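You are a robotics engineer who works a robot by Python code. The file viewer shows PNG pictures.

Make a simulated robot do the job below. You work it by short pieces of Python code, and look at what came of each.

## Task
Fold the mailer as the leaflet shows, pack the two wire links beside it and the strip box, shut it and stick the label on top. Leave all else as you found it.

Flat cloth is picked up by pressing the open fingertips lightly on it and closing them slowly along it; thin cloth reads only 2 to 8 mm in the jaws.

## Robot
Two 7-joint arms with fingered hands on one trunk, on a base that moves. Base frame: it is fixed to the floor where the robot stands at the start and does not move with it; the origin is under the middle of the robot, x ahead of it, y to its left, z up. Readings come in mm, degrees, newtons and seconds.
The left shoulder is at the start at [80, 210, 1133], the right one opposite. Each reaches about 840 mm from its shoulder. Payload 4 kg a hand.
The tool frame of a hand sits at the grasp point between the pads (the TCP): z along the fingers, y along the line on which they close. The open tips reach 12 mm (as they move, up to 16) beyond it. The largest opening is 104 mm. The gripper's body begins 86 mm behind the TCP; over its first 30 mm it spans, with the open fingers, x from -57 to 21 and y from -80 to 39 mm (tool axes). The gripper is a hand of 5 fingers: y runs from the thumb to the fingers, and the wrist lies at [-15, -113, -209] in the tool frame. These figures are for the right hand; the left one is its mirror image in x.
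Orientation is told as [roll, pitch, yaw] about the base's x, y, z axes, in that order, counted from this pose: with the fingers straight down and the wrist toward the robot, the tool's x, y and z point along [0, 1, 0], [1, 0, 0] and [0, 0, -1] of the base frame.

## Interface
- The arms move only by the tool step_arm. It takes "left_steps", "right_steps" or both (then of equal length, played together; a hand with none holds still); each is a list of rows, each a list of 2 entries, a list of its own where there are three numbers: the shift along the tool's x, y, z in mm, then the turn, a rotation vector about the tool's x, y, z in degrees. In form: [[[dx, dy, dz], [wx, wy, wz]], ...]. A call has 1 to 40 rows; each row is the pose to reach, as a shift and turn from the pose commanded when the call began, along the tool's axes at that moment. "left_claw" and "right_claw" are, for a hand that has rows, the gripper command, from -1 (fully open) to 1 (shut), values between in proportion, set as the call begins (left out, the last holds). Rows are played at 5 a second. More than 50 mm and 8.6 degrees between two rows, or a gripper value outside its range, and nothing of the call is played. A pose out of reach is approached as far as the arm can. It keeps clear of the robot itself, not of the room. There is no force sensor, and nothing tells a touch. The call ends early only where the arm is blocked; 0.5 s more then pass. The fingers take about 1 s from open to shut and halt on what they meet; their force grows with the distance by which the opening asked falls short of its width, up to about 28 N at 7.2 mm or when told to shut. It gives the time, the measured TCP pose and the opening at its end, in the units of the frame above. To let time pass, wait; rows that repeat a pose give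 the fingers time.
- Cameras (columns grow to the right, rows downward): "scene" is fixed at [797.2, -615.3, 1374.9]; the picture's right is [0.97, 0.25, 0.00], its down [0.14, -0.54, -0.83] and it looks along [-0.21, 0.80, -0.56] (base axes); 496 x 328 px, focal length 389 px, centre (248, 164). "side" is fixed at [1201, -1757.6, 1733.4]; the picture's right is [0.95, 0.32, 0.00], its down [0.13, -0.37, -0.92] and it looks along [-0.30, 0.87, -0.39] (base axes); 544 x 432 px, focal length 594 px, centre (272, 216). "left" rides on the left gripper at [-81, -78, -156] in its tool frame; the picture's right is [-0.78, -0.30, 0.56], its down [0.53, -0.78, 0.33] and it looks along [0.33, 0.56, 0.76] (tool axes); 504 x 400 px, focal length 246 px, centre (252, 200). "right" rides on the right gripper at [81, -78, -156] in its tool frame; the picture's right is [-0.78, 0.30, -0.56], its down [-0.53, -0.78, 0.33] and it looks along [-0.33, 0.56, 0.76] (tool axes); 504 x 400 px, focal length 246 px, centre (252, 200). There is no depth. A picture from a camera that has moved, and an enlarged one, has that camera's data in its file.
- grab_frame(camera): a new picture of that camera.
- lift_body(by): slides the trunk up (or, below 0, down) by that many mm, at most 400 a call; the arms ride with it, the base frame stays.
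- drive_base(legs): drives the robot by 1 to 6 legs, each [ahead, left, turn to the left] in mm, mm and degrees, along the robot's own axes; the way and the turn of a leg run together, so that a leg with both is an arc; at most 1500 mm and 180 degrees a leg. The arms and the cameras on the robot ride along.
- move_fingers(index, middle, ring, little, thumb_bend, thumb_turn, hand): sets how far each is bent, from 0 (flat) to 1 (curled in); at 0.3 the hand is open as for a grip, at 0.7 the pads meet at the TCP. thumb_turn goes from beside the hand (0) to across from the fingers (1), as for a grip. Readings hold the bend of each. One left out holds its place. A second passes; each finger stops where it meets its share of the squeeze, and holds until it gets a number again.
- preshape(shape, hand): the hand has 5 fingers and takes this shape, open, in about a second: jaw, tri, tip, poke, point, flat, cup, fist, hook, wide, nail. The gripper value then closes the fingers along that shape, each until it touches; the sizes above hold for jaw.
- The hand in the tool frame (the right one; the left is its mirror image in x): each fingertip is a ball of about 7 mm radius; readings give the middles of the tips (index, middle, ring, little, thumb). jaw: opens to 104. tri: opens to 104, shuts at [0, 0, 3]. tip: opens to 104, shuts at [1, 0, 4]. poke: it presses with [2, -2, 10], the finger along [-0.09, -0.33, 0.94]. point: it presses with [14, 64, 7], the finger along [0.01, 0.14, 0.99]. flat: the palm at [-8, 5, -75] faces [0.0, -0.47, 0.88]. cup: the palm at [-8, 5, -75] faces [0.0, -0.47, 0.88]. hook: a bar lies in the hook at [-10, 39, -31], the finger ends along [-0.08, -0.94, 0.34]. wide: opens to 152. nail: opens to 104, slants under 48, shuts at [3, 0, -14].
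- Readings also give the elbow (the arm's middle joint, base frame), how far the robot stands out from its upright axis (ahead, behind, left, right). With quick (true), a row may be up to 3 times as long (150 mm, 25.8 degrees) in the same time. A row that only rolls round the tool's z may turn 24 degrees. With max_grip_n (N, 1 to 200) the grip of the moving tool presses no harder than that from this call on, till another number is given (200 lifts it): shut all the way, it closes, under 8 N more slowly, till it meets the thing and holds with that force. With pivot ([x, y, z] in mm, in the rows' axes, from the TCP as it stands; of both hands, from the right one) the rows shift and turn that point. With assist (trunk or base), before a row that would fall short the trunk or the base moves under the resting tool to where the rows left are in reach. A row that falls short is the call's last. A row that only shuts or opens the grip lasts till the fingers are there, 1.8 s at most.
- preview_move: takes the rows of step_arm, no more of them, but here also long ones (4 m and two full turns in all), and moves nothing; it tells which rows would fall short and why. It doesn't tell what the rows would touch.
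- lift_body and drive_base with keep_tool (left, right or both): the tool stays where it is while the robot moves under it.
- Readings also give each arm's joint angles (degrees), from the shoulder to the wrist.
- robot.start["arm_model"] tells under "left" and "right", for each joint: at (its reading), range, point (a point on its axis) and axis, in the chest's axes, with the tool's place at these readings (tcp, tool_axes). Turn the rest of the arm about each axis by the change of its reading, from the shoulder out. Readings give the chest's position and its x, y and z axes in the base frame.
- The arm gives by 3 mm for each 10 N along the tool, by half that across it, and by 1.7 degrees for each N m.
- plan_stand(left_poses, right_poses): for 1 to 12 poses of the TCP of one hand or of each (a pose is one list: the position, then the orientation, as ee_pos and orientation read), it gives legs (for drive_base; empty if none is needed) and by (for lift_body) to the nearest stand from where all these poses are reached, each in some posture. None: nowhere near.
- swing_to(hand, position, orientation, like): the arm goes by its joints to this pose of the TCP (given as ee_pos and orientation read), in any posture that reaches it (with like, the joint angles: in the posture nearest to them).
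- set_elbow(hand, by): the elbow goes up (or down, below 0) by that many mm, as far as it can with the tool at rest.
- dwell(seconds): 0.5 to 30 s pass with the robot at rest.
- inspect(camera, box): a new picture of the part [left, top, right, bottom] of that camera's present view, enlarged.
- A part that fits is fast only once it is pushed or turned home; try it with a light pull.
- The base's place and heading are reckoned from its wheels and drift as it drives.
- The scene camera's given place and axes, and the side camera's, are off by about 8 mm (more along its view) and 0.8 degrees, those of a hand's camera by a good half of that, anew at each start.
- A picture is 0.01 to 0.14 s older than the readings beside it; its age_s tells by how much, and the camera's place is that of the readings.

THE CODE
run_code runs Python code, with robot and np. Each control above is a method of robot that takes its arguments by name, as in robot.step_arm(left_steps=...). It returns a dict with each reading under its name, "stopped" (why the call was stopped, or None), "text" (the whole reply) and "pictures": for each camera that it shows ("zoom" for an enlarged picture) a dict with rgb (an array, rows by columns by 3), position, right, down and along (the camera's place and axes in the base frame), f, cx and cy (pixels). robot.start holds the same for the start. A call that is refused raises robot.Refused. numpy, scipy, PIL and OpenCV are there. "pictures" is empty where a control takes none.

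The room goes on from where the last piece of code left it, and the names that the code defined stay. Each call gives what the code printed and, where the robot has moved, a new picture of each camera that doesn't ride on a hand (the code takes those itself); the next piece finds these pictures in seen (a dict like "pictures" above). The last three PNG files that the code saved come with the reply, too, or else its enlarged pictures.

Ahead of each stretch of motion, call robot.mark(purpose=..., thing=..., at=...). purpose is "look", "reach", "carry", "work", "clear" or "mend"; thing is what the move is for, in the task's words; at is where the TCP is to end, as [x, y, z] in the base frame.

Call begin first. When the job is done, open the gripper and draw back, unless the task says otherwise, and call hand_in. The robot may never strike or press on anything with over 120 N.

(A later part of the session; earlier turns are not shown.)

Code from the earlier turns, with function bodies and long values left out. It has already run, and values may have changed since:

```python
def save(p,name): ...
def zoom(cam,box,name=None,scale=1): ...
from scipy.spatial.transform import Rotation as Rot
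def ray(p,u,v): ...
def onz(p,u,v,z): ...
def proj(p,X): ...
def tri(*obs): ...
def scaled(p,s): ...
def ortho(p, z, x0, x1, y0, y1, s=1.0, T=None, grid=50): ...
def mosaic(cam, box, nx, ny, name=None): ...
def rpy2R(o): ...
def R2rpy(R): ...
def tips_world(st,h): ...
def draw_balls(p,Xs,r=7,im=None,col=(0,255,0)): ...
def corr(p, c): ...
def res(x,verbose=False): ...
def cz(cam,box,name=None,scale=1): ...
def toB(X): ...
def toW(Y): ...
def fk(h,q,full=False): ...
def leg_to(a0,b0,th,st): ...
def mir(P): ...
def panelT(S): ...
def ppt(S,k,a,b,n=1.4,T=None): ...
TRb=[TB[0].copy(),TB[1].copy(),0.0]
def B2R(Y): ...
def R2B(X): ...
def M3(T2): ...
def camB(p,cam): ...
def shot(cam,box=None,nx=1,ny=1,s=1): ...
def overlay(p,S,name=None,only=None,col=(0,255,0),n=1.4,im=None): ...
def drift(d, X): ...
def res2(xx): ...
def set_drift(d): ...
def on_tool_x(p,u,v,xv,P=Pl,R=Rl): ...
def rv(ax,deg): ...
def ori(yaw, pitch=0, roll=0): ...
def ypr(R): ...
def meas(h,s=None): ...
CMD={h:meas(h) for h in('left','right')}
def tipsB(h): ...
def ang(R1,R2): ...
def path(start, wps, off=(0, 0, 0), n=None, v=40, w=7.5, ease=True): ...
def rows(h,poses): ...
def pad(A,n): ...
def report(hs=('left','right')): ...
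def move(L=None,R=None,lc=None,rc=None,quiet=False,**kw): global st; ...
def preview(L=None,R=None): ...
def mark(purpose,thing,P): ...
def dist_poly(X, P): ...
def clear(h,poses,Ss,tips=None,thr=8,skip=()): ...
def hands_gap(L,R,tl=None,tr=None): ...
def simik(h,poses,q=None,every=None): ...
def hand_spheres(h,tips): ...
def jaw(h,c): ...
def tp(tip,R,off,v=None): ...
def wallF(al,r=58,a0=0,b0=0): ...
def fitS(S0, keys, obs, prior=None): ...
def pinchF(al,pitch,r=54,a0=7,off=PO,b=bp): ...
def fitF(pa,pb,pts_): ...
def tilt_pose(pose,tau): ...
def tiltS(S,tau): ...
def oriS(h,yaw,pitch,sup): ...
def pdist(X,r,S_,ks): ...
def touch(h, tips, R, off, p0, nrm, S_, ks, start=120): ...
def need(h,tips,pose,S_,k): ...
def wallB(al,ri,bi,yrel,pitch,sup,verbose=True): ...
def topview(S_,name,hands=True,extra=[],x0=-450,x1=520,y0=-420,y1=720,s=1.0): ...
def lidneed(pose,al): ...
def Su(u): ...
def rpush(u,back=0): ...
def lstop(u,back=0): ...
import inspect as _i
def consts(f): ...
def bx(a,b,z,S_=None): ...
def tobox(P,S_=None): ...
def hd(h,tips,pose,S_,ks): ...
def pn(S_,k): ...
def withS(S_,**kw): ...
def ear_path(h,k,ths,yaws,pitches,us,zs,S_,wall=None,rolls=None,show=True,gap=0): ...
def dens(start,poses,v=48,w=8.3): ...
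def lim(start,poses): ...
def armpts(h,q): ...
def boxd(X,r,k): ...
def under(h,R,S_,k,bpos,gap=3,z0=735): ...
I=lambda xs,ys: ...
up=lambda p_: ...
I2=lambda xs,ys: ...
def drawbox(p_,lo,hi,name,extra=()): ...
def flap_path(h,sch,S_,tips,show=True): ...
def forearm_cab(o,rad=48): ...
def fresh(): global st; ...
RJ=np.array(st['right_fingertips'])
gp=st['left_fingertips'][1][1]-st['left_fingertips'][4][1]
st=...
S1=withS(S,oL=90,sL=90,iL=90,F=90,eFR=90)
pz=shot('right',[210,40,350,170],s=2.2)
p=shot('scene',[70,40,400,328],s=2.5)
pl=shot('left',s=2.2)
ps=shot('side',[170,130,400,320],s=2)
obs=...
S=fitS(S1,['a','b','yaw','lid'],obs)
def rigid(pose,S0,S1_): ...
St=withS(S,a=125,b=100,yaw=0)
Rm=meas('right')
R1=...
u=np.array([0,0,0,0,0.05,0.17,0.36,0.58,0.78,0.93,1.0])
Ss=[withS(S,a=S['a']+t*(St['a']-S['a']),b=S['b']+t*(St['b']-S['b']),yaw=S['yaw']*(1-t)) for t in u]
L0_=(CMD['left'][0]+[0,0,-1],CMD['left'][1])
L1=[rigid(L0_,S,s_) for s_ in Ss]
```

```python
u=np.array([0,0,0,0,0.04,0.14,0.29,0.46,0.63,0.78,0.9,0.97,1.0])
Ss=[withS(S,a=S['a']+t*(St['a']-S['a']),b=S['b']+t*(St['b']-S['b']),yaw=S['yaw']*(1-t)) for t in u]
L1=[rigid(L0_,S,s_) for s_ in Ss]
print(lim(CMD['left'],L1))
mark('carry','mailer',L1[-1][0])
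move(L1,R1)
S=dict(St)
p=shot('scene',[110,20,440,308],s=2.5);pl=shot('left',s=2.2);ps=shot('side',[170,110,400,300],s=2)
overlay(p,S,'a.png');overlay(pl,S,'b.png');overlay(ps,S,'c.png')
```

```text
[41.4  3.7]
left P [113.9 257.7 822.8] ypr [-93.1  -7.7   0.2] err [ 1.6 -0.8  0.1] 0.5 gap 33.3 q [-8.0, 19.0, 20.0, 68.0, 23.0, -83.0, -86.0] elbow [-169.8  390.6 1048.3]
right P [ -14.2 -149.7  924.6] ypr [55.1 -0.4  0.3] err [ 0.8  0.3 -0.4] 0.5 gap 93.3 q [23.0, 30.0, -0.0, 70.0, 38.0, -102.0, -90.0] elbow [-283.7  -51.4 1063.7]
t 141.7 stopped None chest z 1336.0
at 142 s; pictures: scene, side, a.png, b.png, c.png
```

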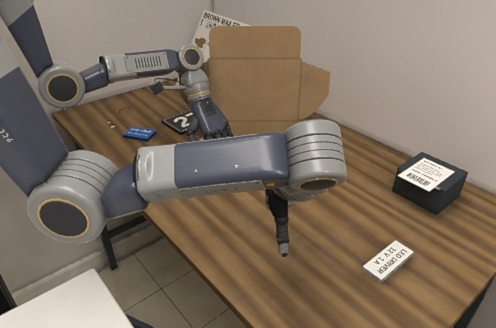

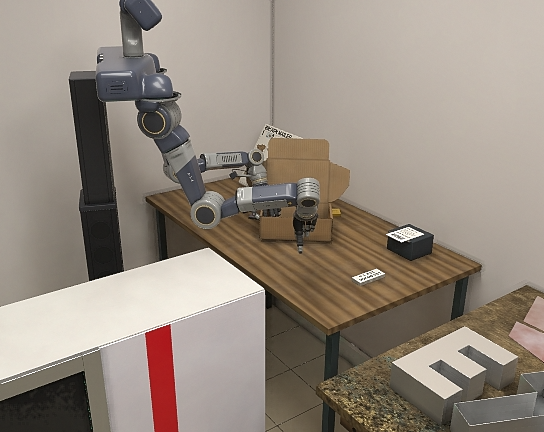

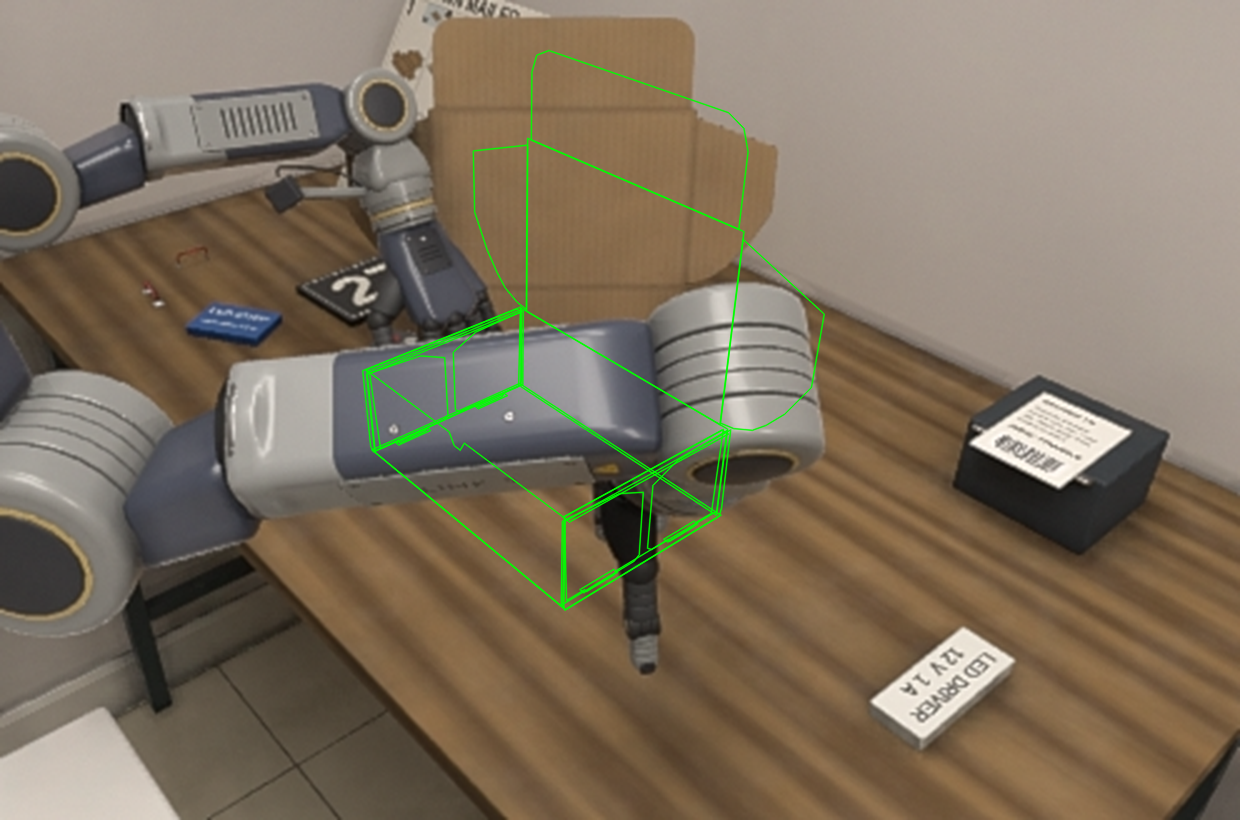

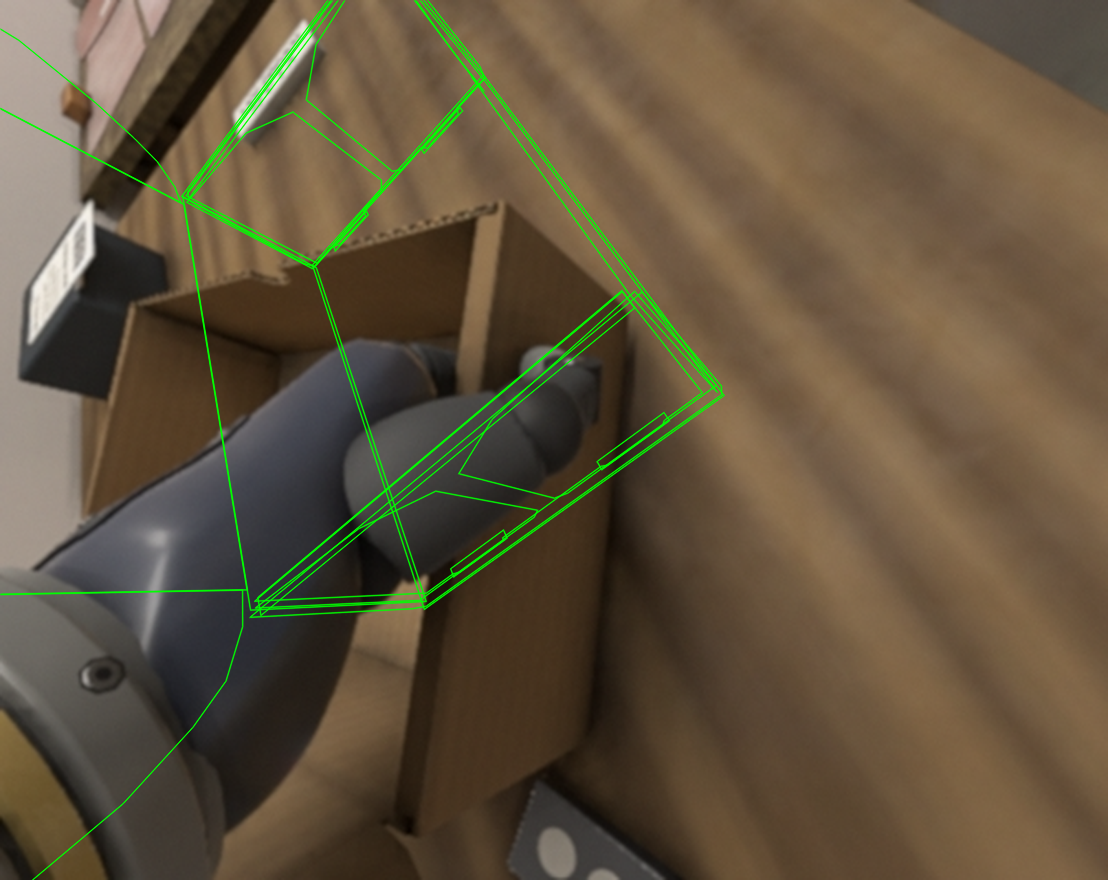

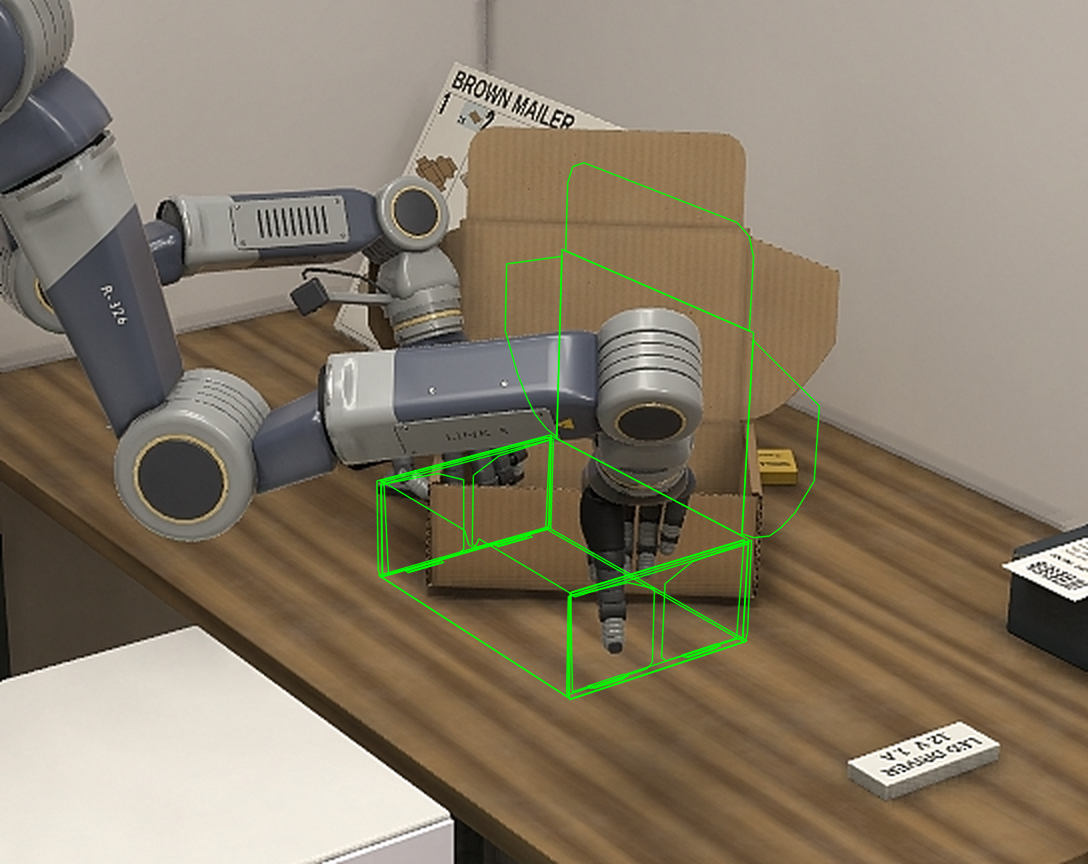

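```python
print(st['left_fingertips'],st['left_bend'])
obs=[(pl,'F',-174.2,132,503,203,-1),(pl,'F',-174.2,-130,131,305,0),(pl,'F',-86.5,133.5,629,315,-1.5),(pl,'oL',88,135,588,740,-1.5),(pl,'oL',88,221,415,835,-1.5),(ps,'F',-86.5,133.5,428,586,-1.5),(ps,'F',-86.5,-133.5,752,598,-1.5),(ps,'wR',308,-200,838,271),(p,'wR',308,-200,777,148),(p,'lid',342,-122,694,111)]
S=fitS(withS(S,a=200,b=170,yaw=45,dz=0,roll=0),['a','b','yaw','lid','dz','roll'],obs)
overlay(p,S,'a.png');overlay(pl,S,'b.png')
print(np.round([tobox(t) for t in tipsB('left')],1).tolist())
print('remote corner',np.round(onz(pl,538,783,789)),np.round(onz(pl,510,862,789)),'corners',np.round([bx(sa*88,sb*135,780) for sa in(-1,1) for sb in (-1,1)]).tolist())
topview(S,'c.png')
```

```text
[[-13.7, 40.1, 4.7], [13.0, 26.2, 1.1], [32.3, 13.4, -2.1], [54.8, 23.2, -11.5], [-36.1, 33.9, -36.9]] [0.44, 0.57, 0.66, 0.57, 1.0, 0.17]
{'a': 210.2, 'b': 166.7, 'yaw': 52.9, 'F': 90, 'B': 89, 'lid': -1.2, 'wL': 0, 'eBL': 89.6, 'eFL': 90.0, 'eBR': 90, 'eFR': 90, 'oR': 90, 'sR': 90, 'iR': 90, 'oL': 90, 'sL': 90, 'iL': 90, 'dz': 5.2, 'roll': 0.2} res [6.1, 3.1, 2.6, 9.7, 1.0, 5.4, 5.0, 1.7, 1.1, 1.9]
[[-25.6, 121.1, 812.7], [0.4, 106.4, 818.2], [21.3, 97.3, 823.2], [24.8, 72.5, 831.3], [-37.7, 140.1, 854.7]]
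remote corner [180. 322. 789.] [204. 341. 789.] corners [[265.0, 15.0, 780.0], [49.0, 178.0, 780.0], [371.0, 155.0, 780.0], [156.0, 318.0, 780.0]]
at 142 s; pictures: a.png, b.png, c.png
```

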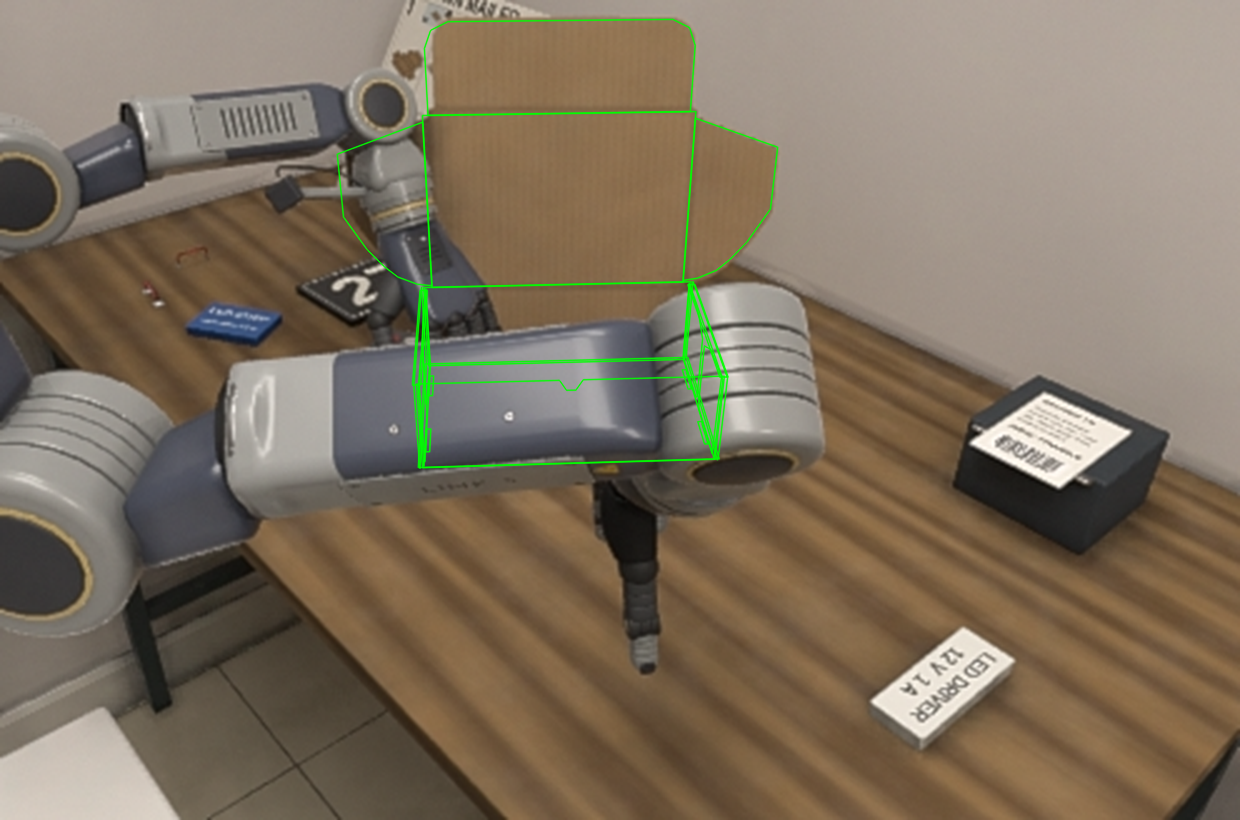

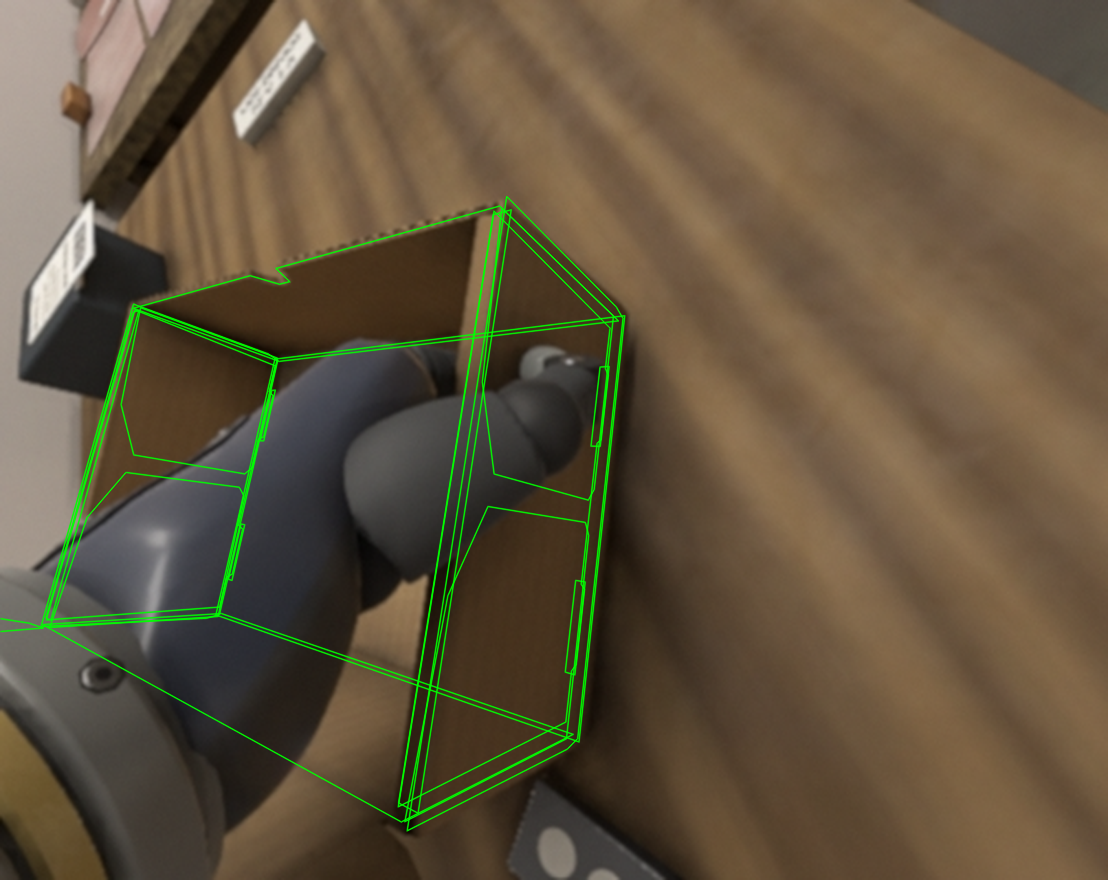

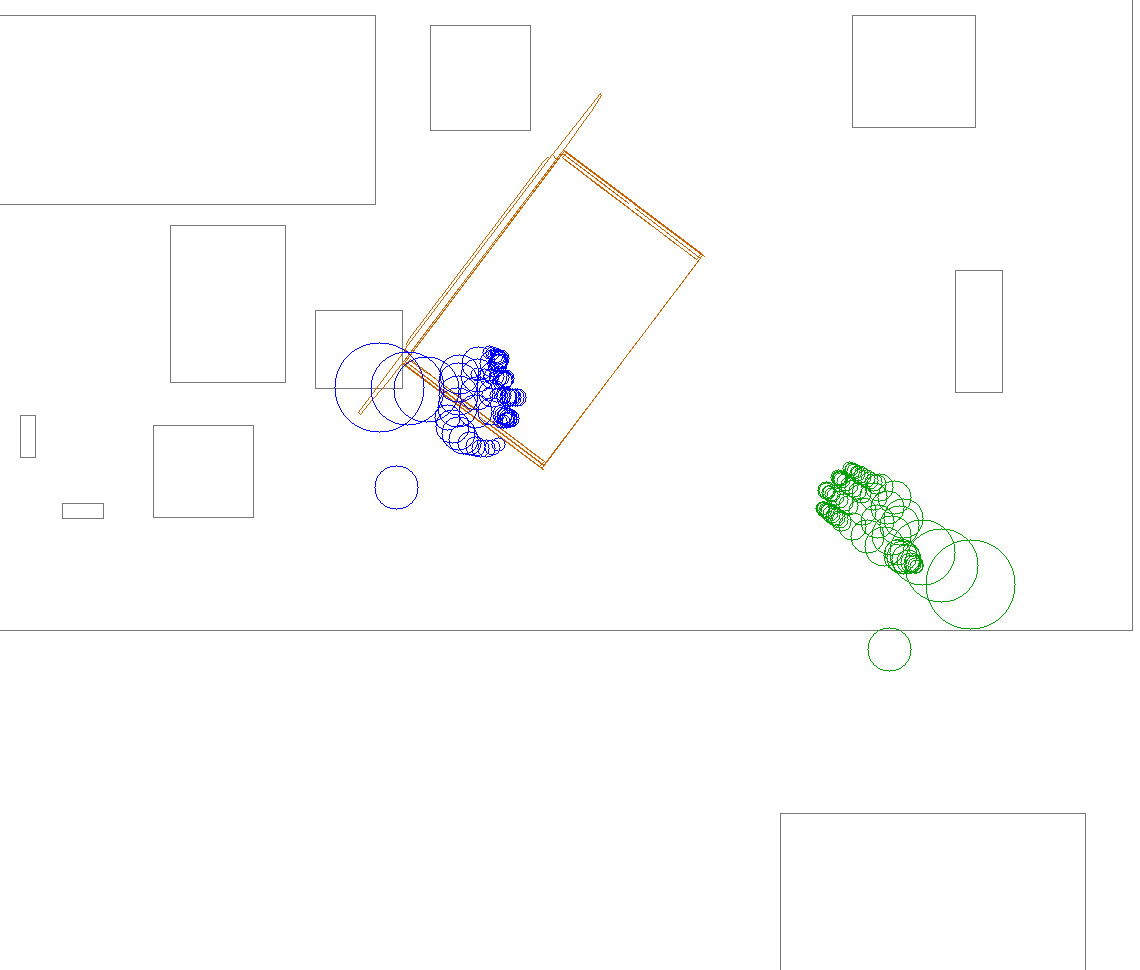

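```python
Lc=CMD['left']
P1=(np.array([98,212,819.]),Lc[1])
mark('mend','mailer',P1[0])
move(path(Lc,[P1],n=3),[CMD['right']])
print(st['left_fingertips'],st['left_bend'])
P2=(np.array([102,222,820.]),ori(-91,-4,0))
move(path(P1,[P2],n=4)+[P2]*3,[CMD['right']],lc=1)
print(st['left_fingertips'],st['left_bend'])
S=withS(S,a=123,b=92,yaw=0,dz=0,roll=0)
p=shot('scene',[110,20,440,308],s=2.5);pl=shot('left',s=2.2);ps=shot('side',[170,110,400,300],s=2)
overlay(p,S,'a.png');overlay(pl,S,'b.png');overlay(ps,S,'c.png')
```

```text
left P [100.7 211.9 817.9] ypr [-93.1  -7.7   0.1] err [ 2.7 -0.1 -1.1] 0.5 gap 33.8 q [-13.0, 19.0, 17.0, 68.0, 23.0, -79.0, -80.0] elbow [-172.6  385.8 1046.5]
right P [ -14.1 -149.9  924.6] ypr [55.1 -0.3  0.2] err [ 0.9  0.1 -0.4] 0.4 gap 93.3 q [23.0, 30.0, -0.0, 70.0, 38.0, -102.0, -90.0] elbow [-283.7  -51.4 1063.7]
t 143.4 stopped None chest z 1336.0
[[-12.4, 36.7, 4.4], [13.0, 26.2, 1.1], [32.3, 13.4, -2.1], [54.8, 23.2, -11.5], [-34.8, 34.8, -37.5]] [0.46, 0.57, 0.66, 0.57, 1.0, 0.17]
left P [103.7 221.7 821.3] ypr [-91.   -4.    0.1] err [ 1.7 -0.3  1.3] 0.1 gap 53.8 q [-11.0, 18.0, 19.0, 68.0, 27.0, -79.0, -83.0] elbow [-176.   388.2 1047.6]
right P [ -14.1 -149.7  924.6] ypr [55.1 -0.3  0.2] err [ 0.9  0.3 -0.4] 0.4 gap 93.3 q [23.0, 30.0, -0.0, 70.0, 38.0, -102.0, -90.0] elbow [-283.7  -51.4 1063.7]
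t 145.3 stopped None chest z 1336.0
[[-5.6, 30.2, 4.3], [10.7, 5.5, 3.8], [27.7, 4.0, -0.2], [42.9, 22.5, -12.1], [0.0, -52.9, 3.1]] [0.52, 0.7, 0.71, 0.6, 0.37, 0.99]
at 145 s; pictures: scene, side, a.png, b.png, c.png
```

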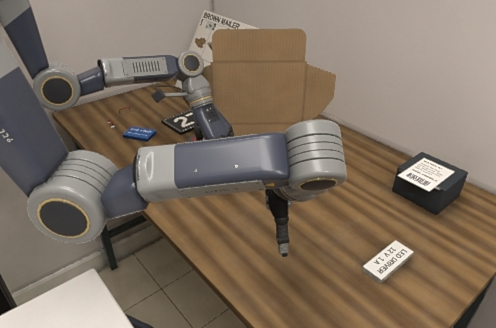

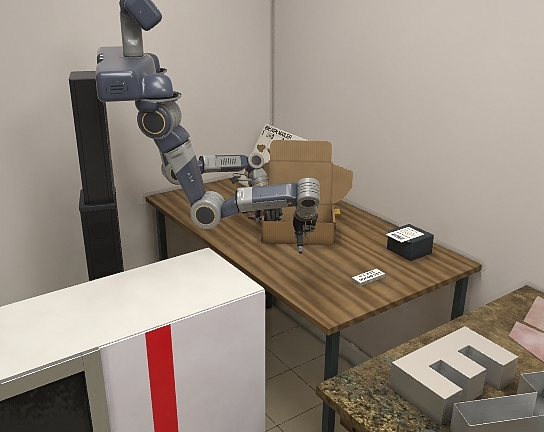

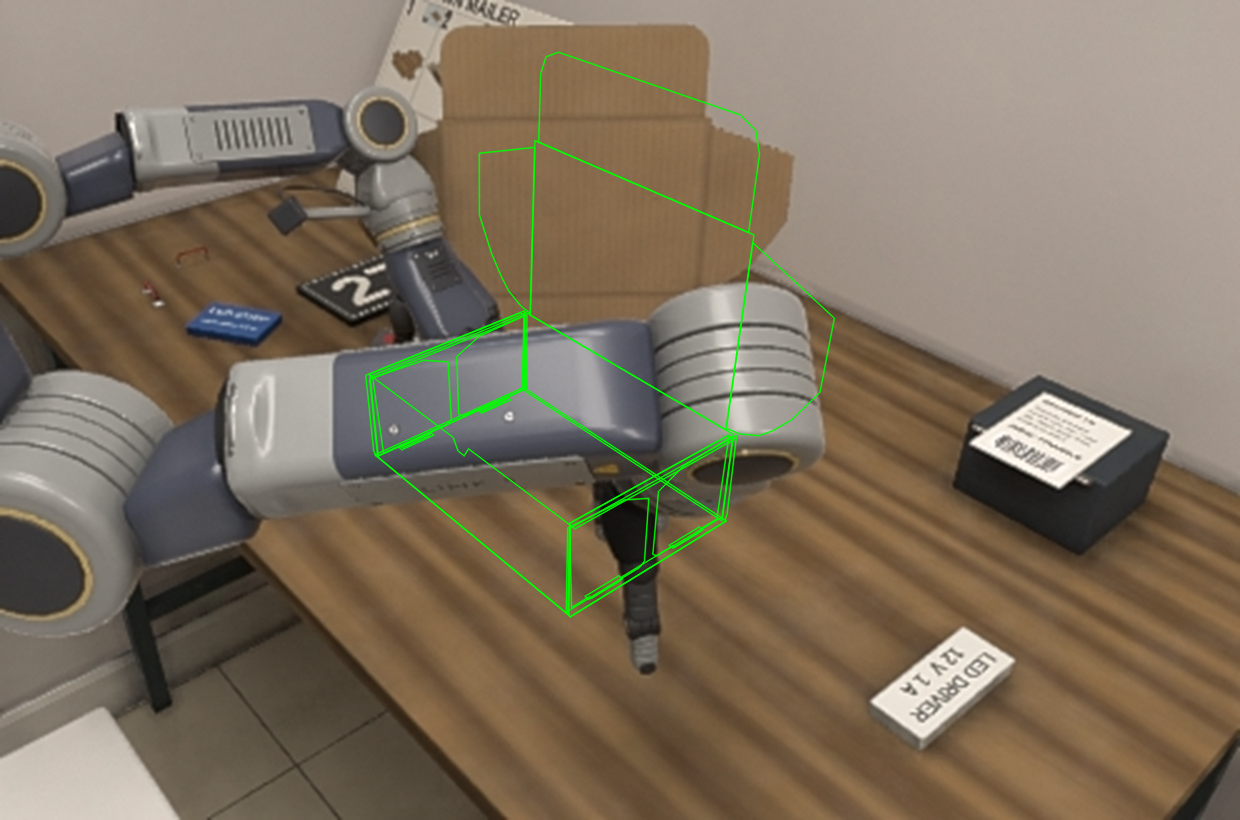

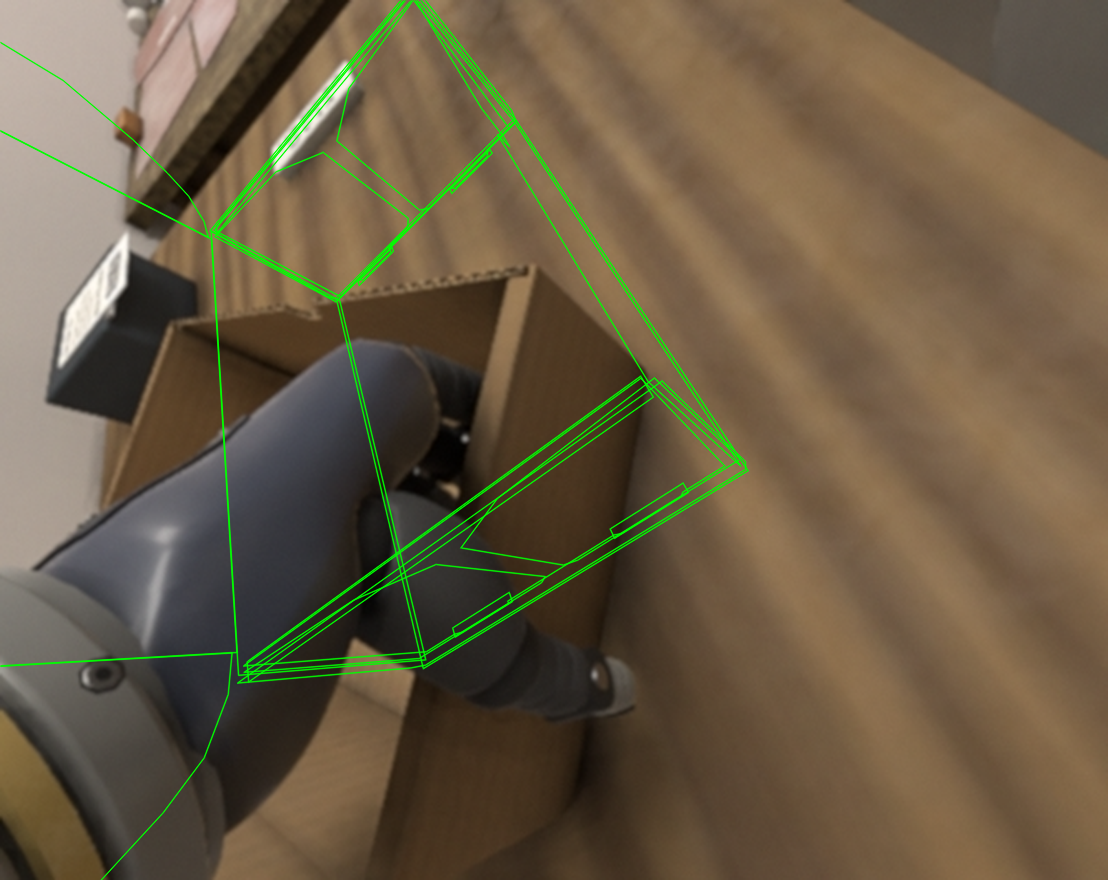

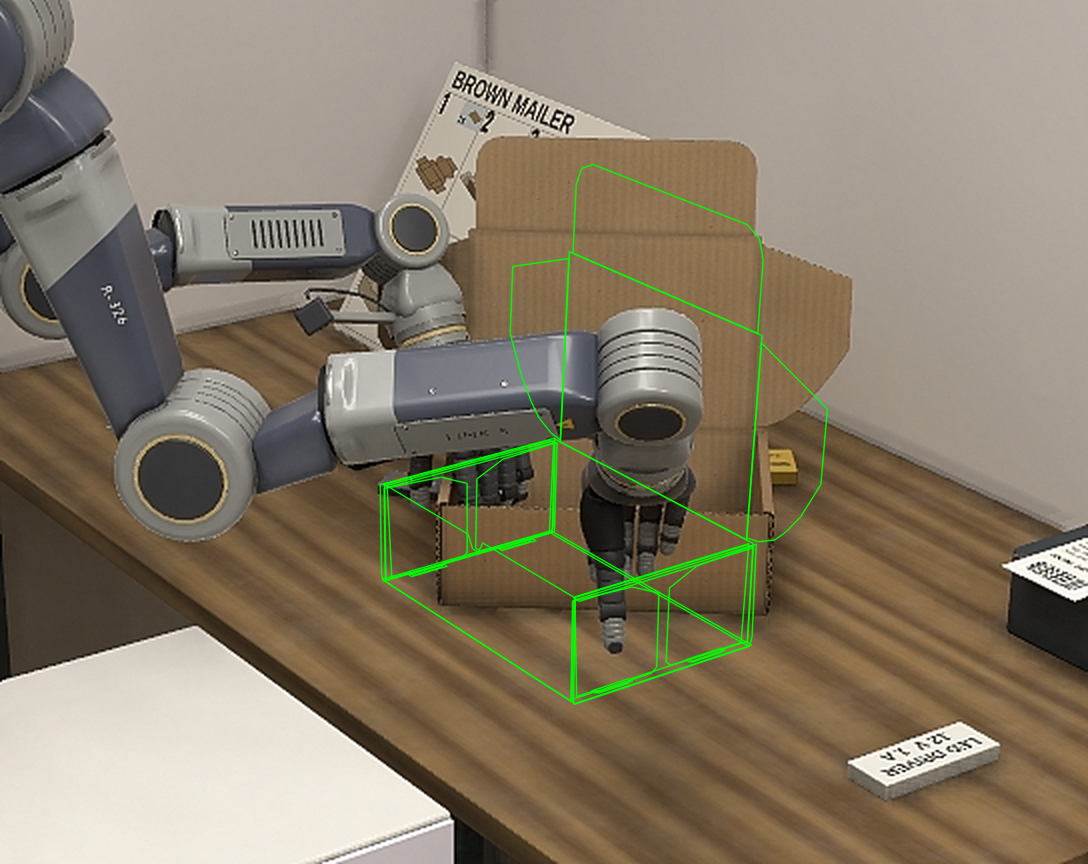

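```python
obs=[(pl,'F',-174.2,132,535,264,-1),(pl,'F',-174.2,-130,172,321,0),(pl,'F',-86.5,133.5,649,372,-1.5),(pl,'oL',88,135,578,795,-1.5),(ps,'F',-86.5,133.5,440,604,-1.5),(ps,'F',-86.5,-133.5,767,614,-1.5),(ps,'wR',308,-200,852,279),(p,'wR',308,-200,793,157),(p,'lid',342,-122,712,118)]
S=fitS(withS(S,a=200,b=140,yaw=50,dz=0,roll=0),['a','b','yaw','lid'],obs)
print(np.round([tobox(t) for t in tipsB('left')],1).tolist(),np.round(tobox(CMD['left'][0]),1))
LJ=lambda c: jaw('left',c)
G=(bx(-14,130,826),ori(-90+S['yaw'],0,0))
L1=[CMD['left']]+path(CMD['left'],[G],n=7)
for c in (-0.2,):
    nm_,Cj,rj=hand_spheres('left',LJ(c))
    print([round(pdist(P+Cj@R.T,rj,S,['oL','sL','iL']),1) for P,R in L1],[round(pdist(P+Cj@R.T,rj,S,['wL','lid','B']),1) for P,R in L1])
print(np.round(G[0]));o=simik('left',L1,every=20)
```

```text
{'a': 207.1, 'b': 147.9, 'yaw': 51.0, 'F': 90, 'B': 89, 'lid': -6.9, 'wL': 0, 'eBL': 89.6, 'eFL': 90.0, 'eBR': 90, 'eFR': 90, 'oR': 90, 'sR': 90, 'iR': 90, 'oL': 90, 'sL': 90, 'iL': 90, 'dz': 0, 'roll': 0} res [4.3, 1.3, 2.5, 22.2, 4.5, 1.9, 1.7, 1.0, 3.5]
[[-34.7, 112.9, 814.9], [-5.3, 115.2, 817.1], [6.1, 102.5, 821.3], [0.3, 78.7, 831.9], [34.0, 159.4, 821.9]] [ -8.6 128.3 820. ]
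[np.float64(1.7), np.float64(5.6), np.float64(9.2), np.float64(12.3), np.float64(14.8), np.float64(17.0), np.float64(18.6), np.float64(19.3)] [np.float64(-7.3), np.float64(0.4), np.float64(9.1), np.float64(19.0), np.float64(30.9), np.float64(44.1), np.float64(46.8), np.float64(46.8)]
[ 97. 219. 826.]
left 0 q [-11.0, 18.0, 19.0, 68.0, 27.0, -79.0, -83.0] elb [-174.1  387.8 1044.8] wr [ 118.7  320.4 1036.7] e 0.0
left 7 q [-25.0, 1.0, 18.0, 85.0, 9.0, -50.0, -16.0] elb [-249.5  438.2 1036. ] wr [  18.5  301.9 1035.3] e 0.0
at 145 s; pictures: none, as the robot has not moved
```

```python
mark('mend','mailer',G[0])
move(L1,[CMD['right']],lc=0.15)
print(st['left_fingertips'],st['left_bend'])
move([G],[CMD['right']],lc=1)
print(st['left_fingertips'],st['left_bend'])
pl=shot('left',s=2.2);overlay(pl,S,'b.png')
```

```text
left P [ 99.7 218.8 826. ] ypr [-38.8   0.1  -0.2] err [ 2.5 -0.1  0. ] 0.3 gap 64.9 q [-23.0, 1.0, 17.0, 86.0, 10.0, -50.0, -16.0] elbow [-250.4  437.1 1035.7]
right P [ -14.2 -149.7  924.7] ypr [55.1 -0.3  0.2] err [ 0.8  0.3 -0.3] 0.4 gap 93.3 q [23.0, 30.0, -0.0, 70.0, 38.0, -102.0, -90.0] elbow [-282.7  -51.  1063.8]
t 148.1 stopped None chest z 1336.1
[[-5.5, 38.7, 3.4], [12.0, 39.0, 3.6], [27.4, 39.8, 0.0], [43.2, 42.1, -11.3], [0.0, -41.3, 2.5]] [0.45, 0.45, 0.45, 0.45, 0.45, 0.99]
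left P [ 98.  219.  824.8] ypr [-39.2   0.1  -0.2] err [ 0.7  0.2 -1.2] 0.3 gap 5.3 q [-23.0, 1.0, 17.0, 86.0, 10.0, -50.0, -16.0] elbow [-250.4  437.1 1035.7]
right P [ -14.1 -149.7  924.5] ypr [55.1 -0.3  0.3] err [ 0.9  0.3 -0.5] 0.4 gap 93.3 q [23.0, 30.0, -0.0, 70.0, 38.0, -102.0, -90.0] elbow [-282.7  -51.  1063.8]
t 150.8 stopped None chest z 1336.0
[[-6.9, 6.3, 4.0], [11.0, 8.4, 3.2], [27.7, 7.5, 1.7], [43.3, 5.7, -11.9], [-0.5, -11.0, 3.3]] [0.7, 0.7, 0.7, 0.71, 0.67, 1.0]
at 151 s; pictures: scene, side, b.png
```

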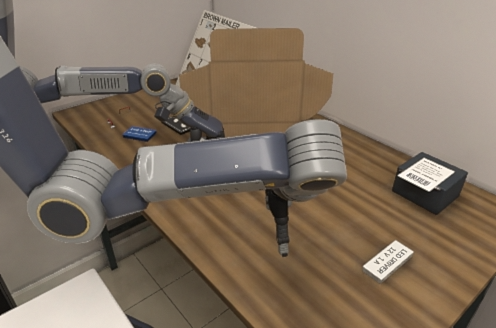

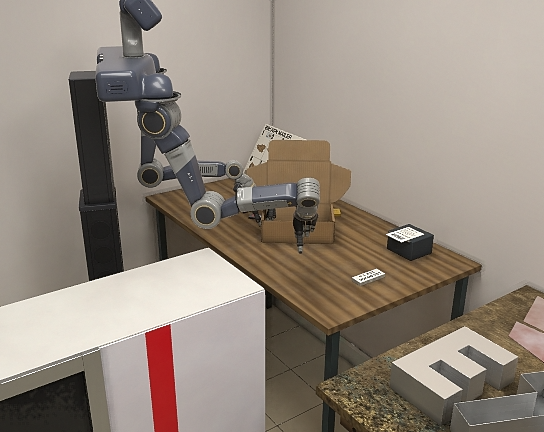

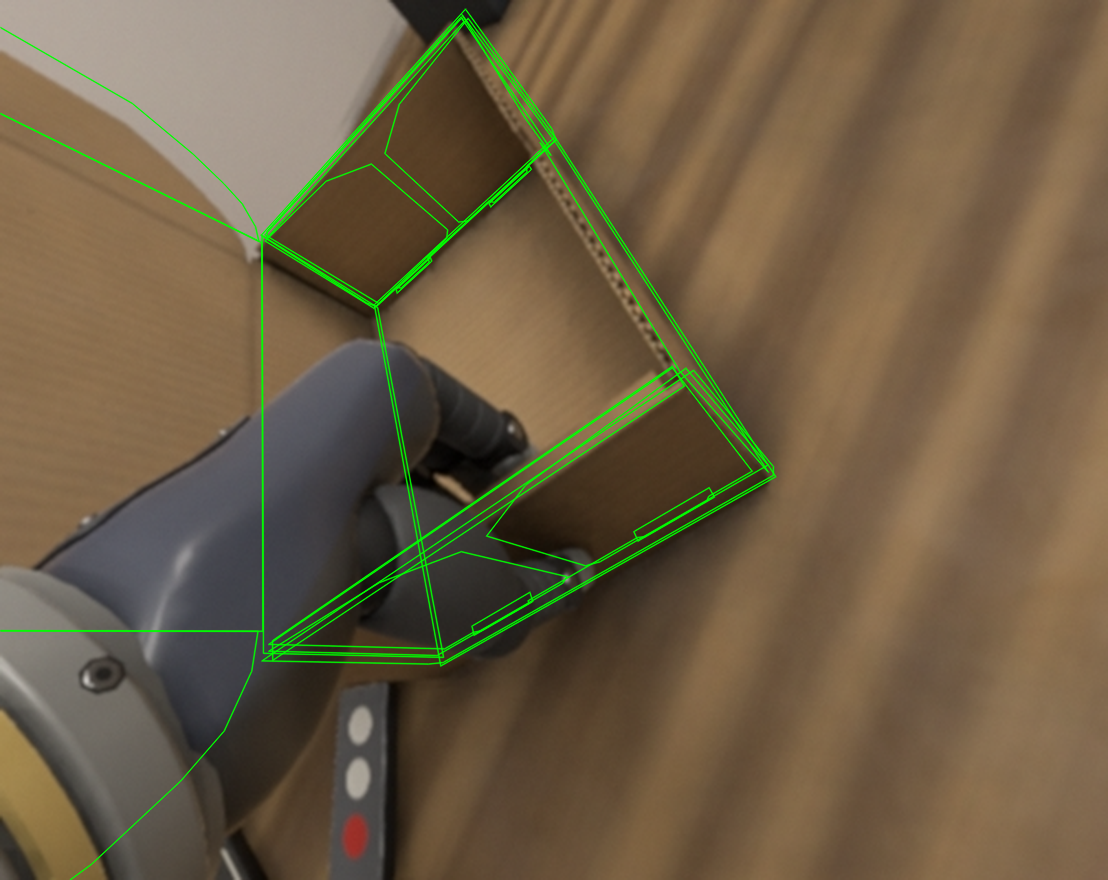

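```python
St=withS(S,a=125,b=100,yaw=0)
G2=rigid(G,S,St)
L1=path(G,[G2],n=8)
print(lim(G,L1))
mark('carry','mailer',G2[0])
move(L1,[CMD['right']])
print(st['left_fingertips'],st['left_bend'])
S=dict(St)
p=shot('scene',[110,20,440,308],s=2.5);pl=shot('left',s=2.2);ps=shot('side',[170,110,400,300],s=2)
overlay(p,S,'a.png');overlay(pl,S,'b.png');overlay(ps,S,'c.png')
```

```text
[2.2 6.4]
left P [111.1 230.4 827.1] ypr [-90.    0.4   0.2] err [0.1 0.4 1.1] 0.4 gap 1.7 q [-10.0, 18.0, 24.0, 68.0, 30.0, -80.0, -87.0] elbow [-173.1  387.6 1044.9]
right P [ -13.9 -149.7  924.5] ypr [55.1 -0.4  0.2] err [ 1.1  0.3 -0.5] 0.5 gap 93.3 q [23.0, 30.0, -0.0, 70.0, 38.0, -102.0, -90.0] elbow [-287.9  -50.2 1066.2]
t 152.9 stopped None chest z 1336.3
[[-6.6, 9.6, 4.1], [11.9, 6.0, 3.1], [27.2, 2.6, -0.9], [42.8, 3.7, -12.9], [-3.4, -9.8, 2.7]] [0.67, 0.71, 0.72, 0.72, 0.68, 1.0]
at 153 s; pictures: scene, side, a.png, b.png, c.png
```

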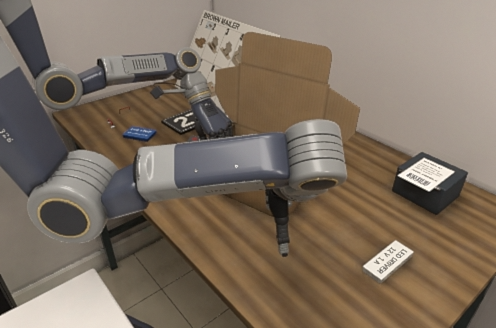

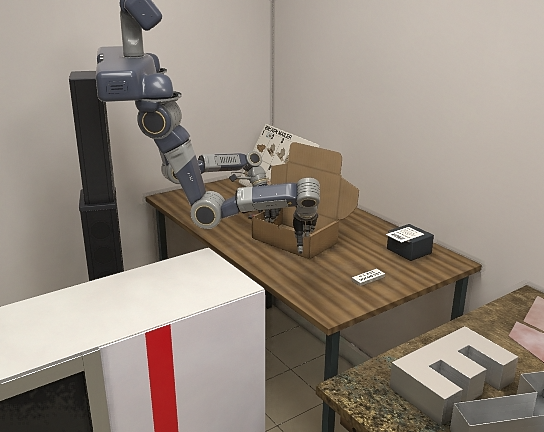

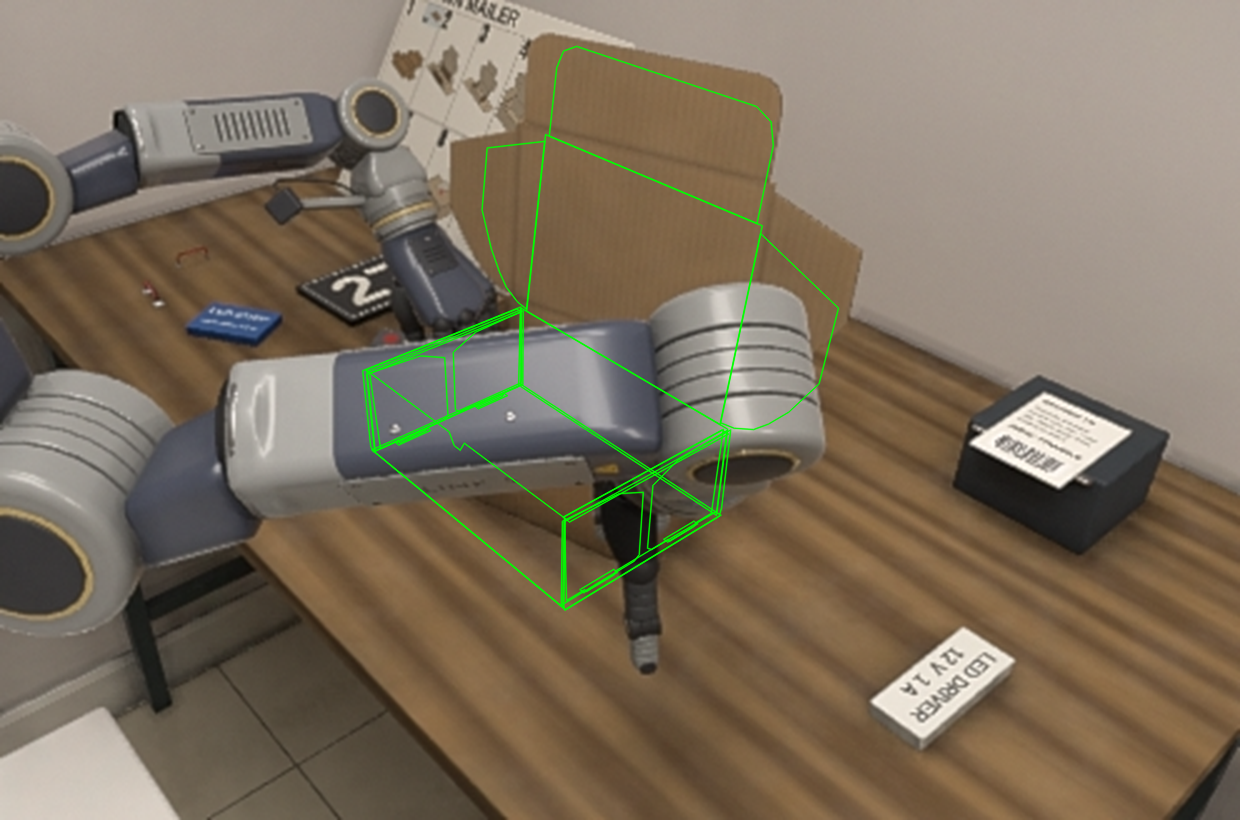

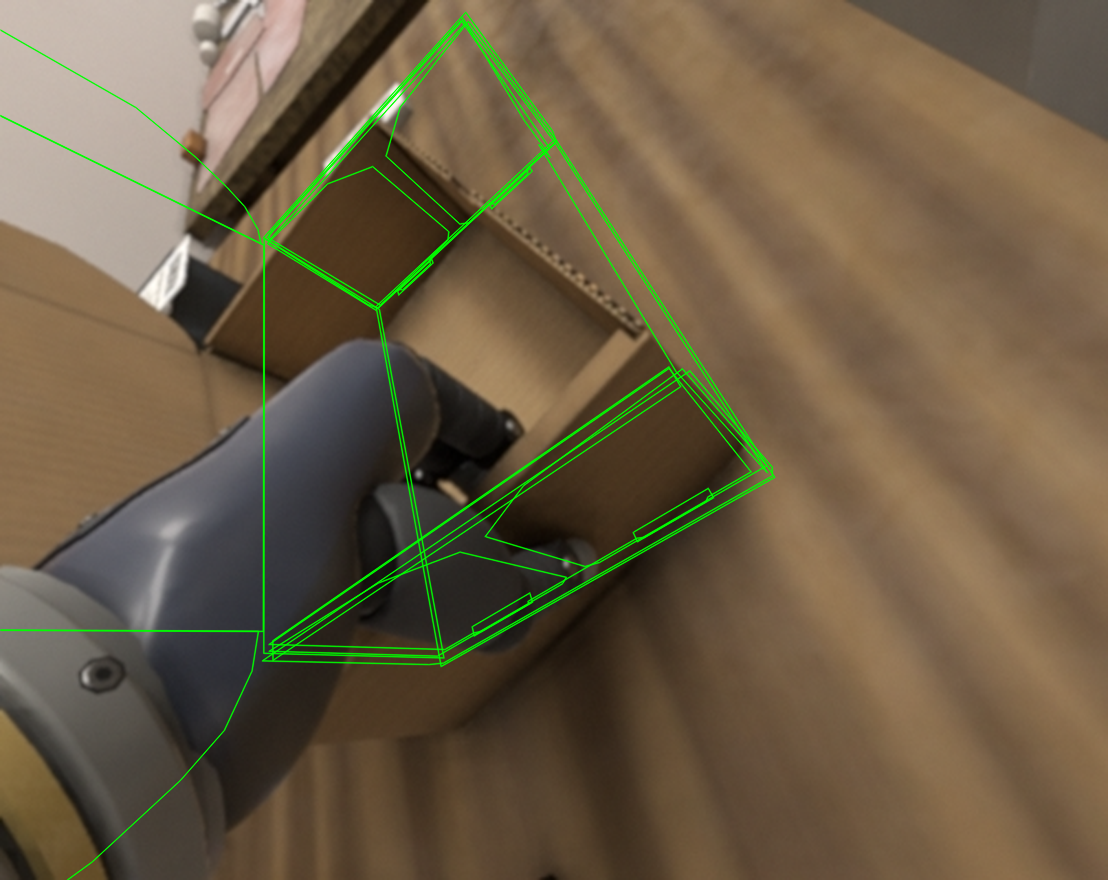

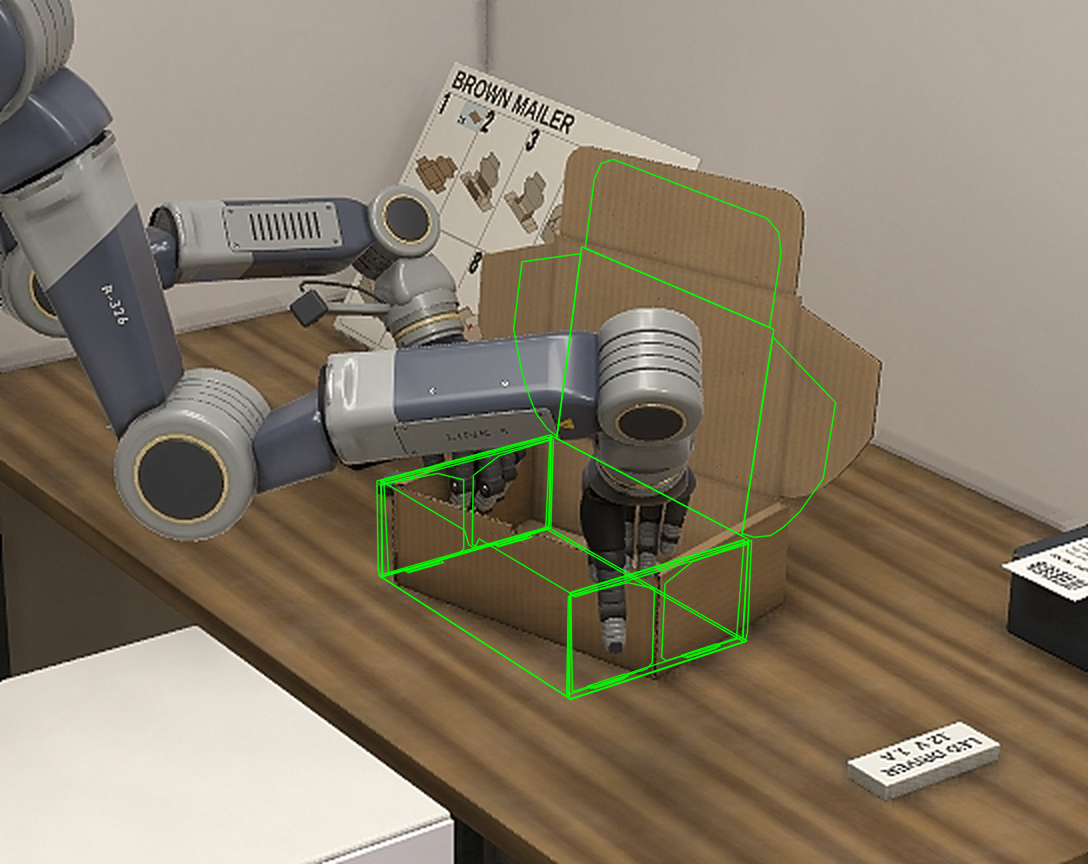

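```python
obs=[(pl,'F',-174.2,132,650,330,-1),(pl,'F',-174.2,-130,375,121,0),(pl,'B',174.3,-130,207,347,0),(ps,'F',-86.5,133.5,396,583,-1.5),(ps,'F',-86.5,-133.5,656,678,-1.5),(ps,'wR',308,-200,881,363),(p,'wR',308,-200,862,251),(p,'wL',308,200,451,144),(ps,'oR',88,-135,783,603,-1.5)]
S=fitS(withS(S,a=160,b=110,yaw=17),['a','b','yaw','lid'],obs)
G3=(G2[0]+[0,0,-0.5],ori(-90-S['yaw']*1.2,0,0))
move(path(G2,[G3],n=4),[CMD['right']])
print(st['left_fingertips'],st['left_bend'])
S=withS(S,a=125,b=100,yaw=0)
p=shot('scene',[110,20,440,308],s=2.5);pl=shot('left',s=2.2);ps=shot('side',[170,110,400,300],s=2)
overlay(p,S,'a.png');overlay(pl,S,'b.png');overlay(ps,S,'c.png')
```

```text
{'a': 160.1, 'b': 110.4, 'yaw': 15.6, 'F': 90, 'B': 89, 'lid': -8.7, 'wL': 0, 'eBL': 89.6, 'eFL': 90.0, 'eBR': 90, 'eFR': 90, 'oR': 90, 'sR': 90, 'iR': 90, 'oL': 90, 'sL': 90, 'iL': 90, 'dz': 0, 'roll': 0} res [1.2, 9.4, 7.9, 4.2, 3.2, 1.8, 1.8, 0.7, 1.1]
left P [111.2 229.5 826.2] ypr [-108.4   -0.1   -0.2] err [ 0.2 -0.5  0.7] 0.4 gap 1.7 q [-6.0, 26.0, 20.0, 58.0, 28.0, -89.0, -102.0] elbow [-136.3  376.9 1058.4]
right P [ -14.1 -149.6  924.6] ypr [55.1 -0.4  0.2] err [ 0.9  0.4 -0.4] 0.5 gap 93.3 q [23.0, 30.0, -0.0, 70.0, 38.0, -102.0, -90.0] elbow [-283.8  -47.6 1066.9]
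t 154.8 stopped None chest z 1336.3
[[-6.3, 8.6, 3.6], [11.9, 6.0, 3.1], [27.2, 2.6, -0.9], [41.7, 3.1, -12.8], [-1.5, -10.2, 3.0]] [0.67, 0.71, 0.72, 0.72, 0.68, 1.0]
at 155 s; pictures: scene, side, a.png, b.png, c.png
```

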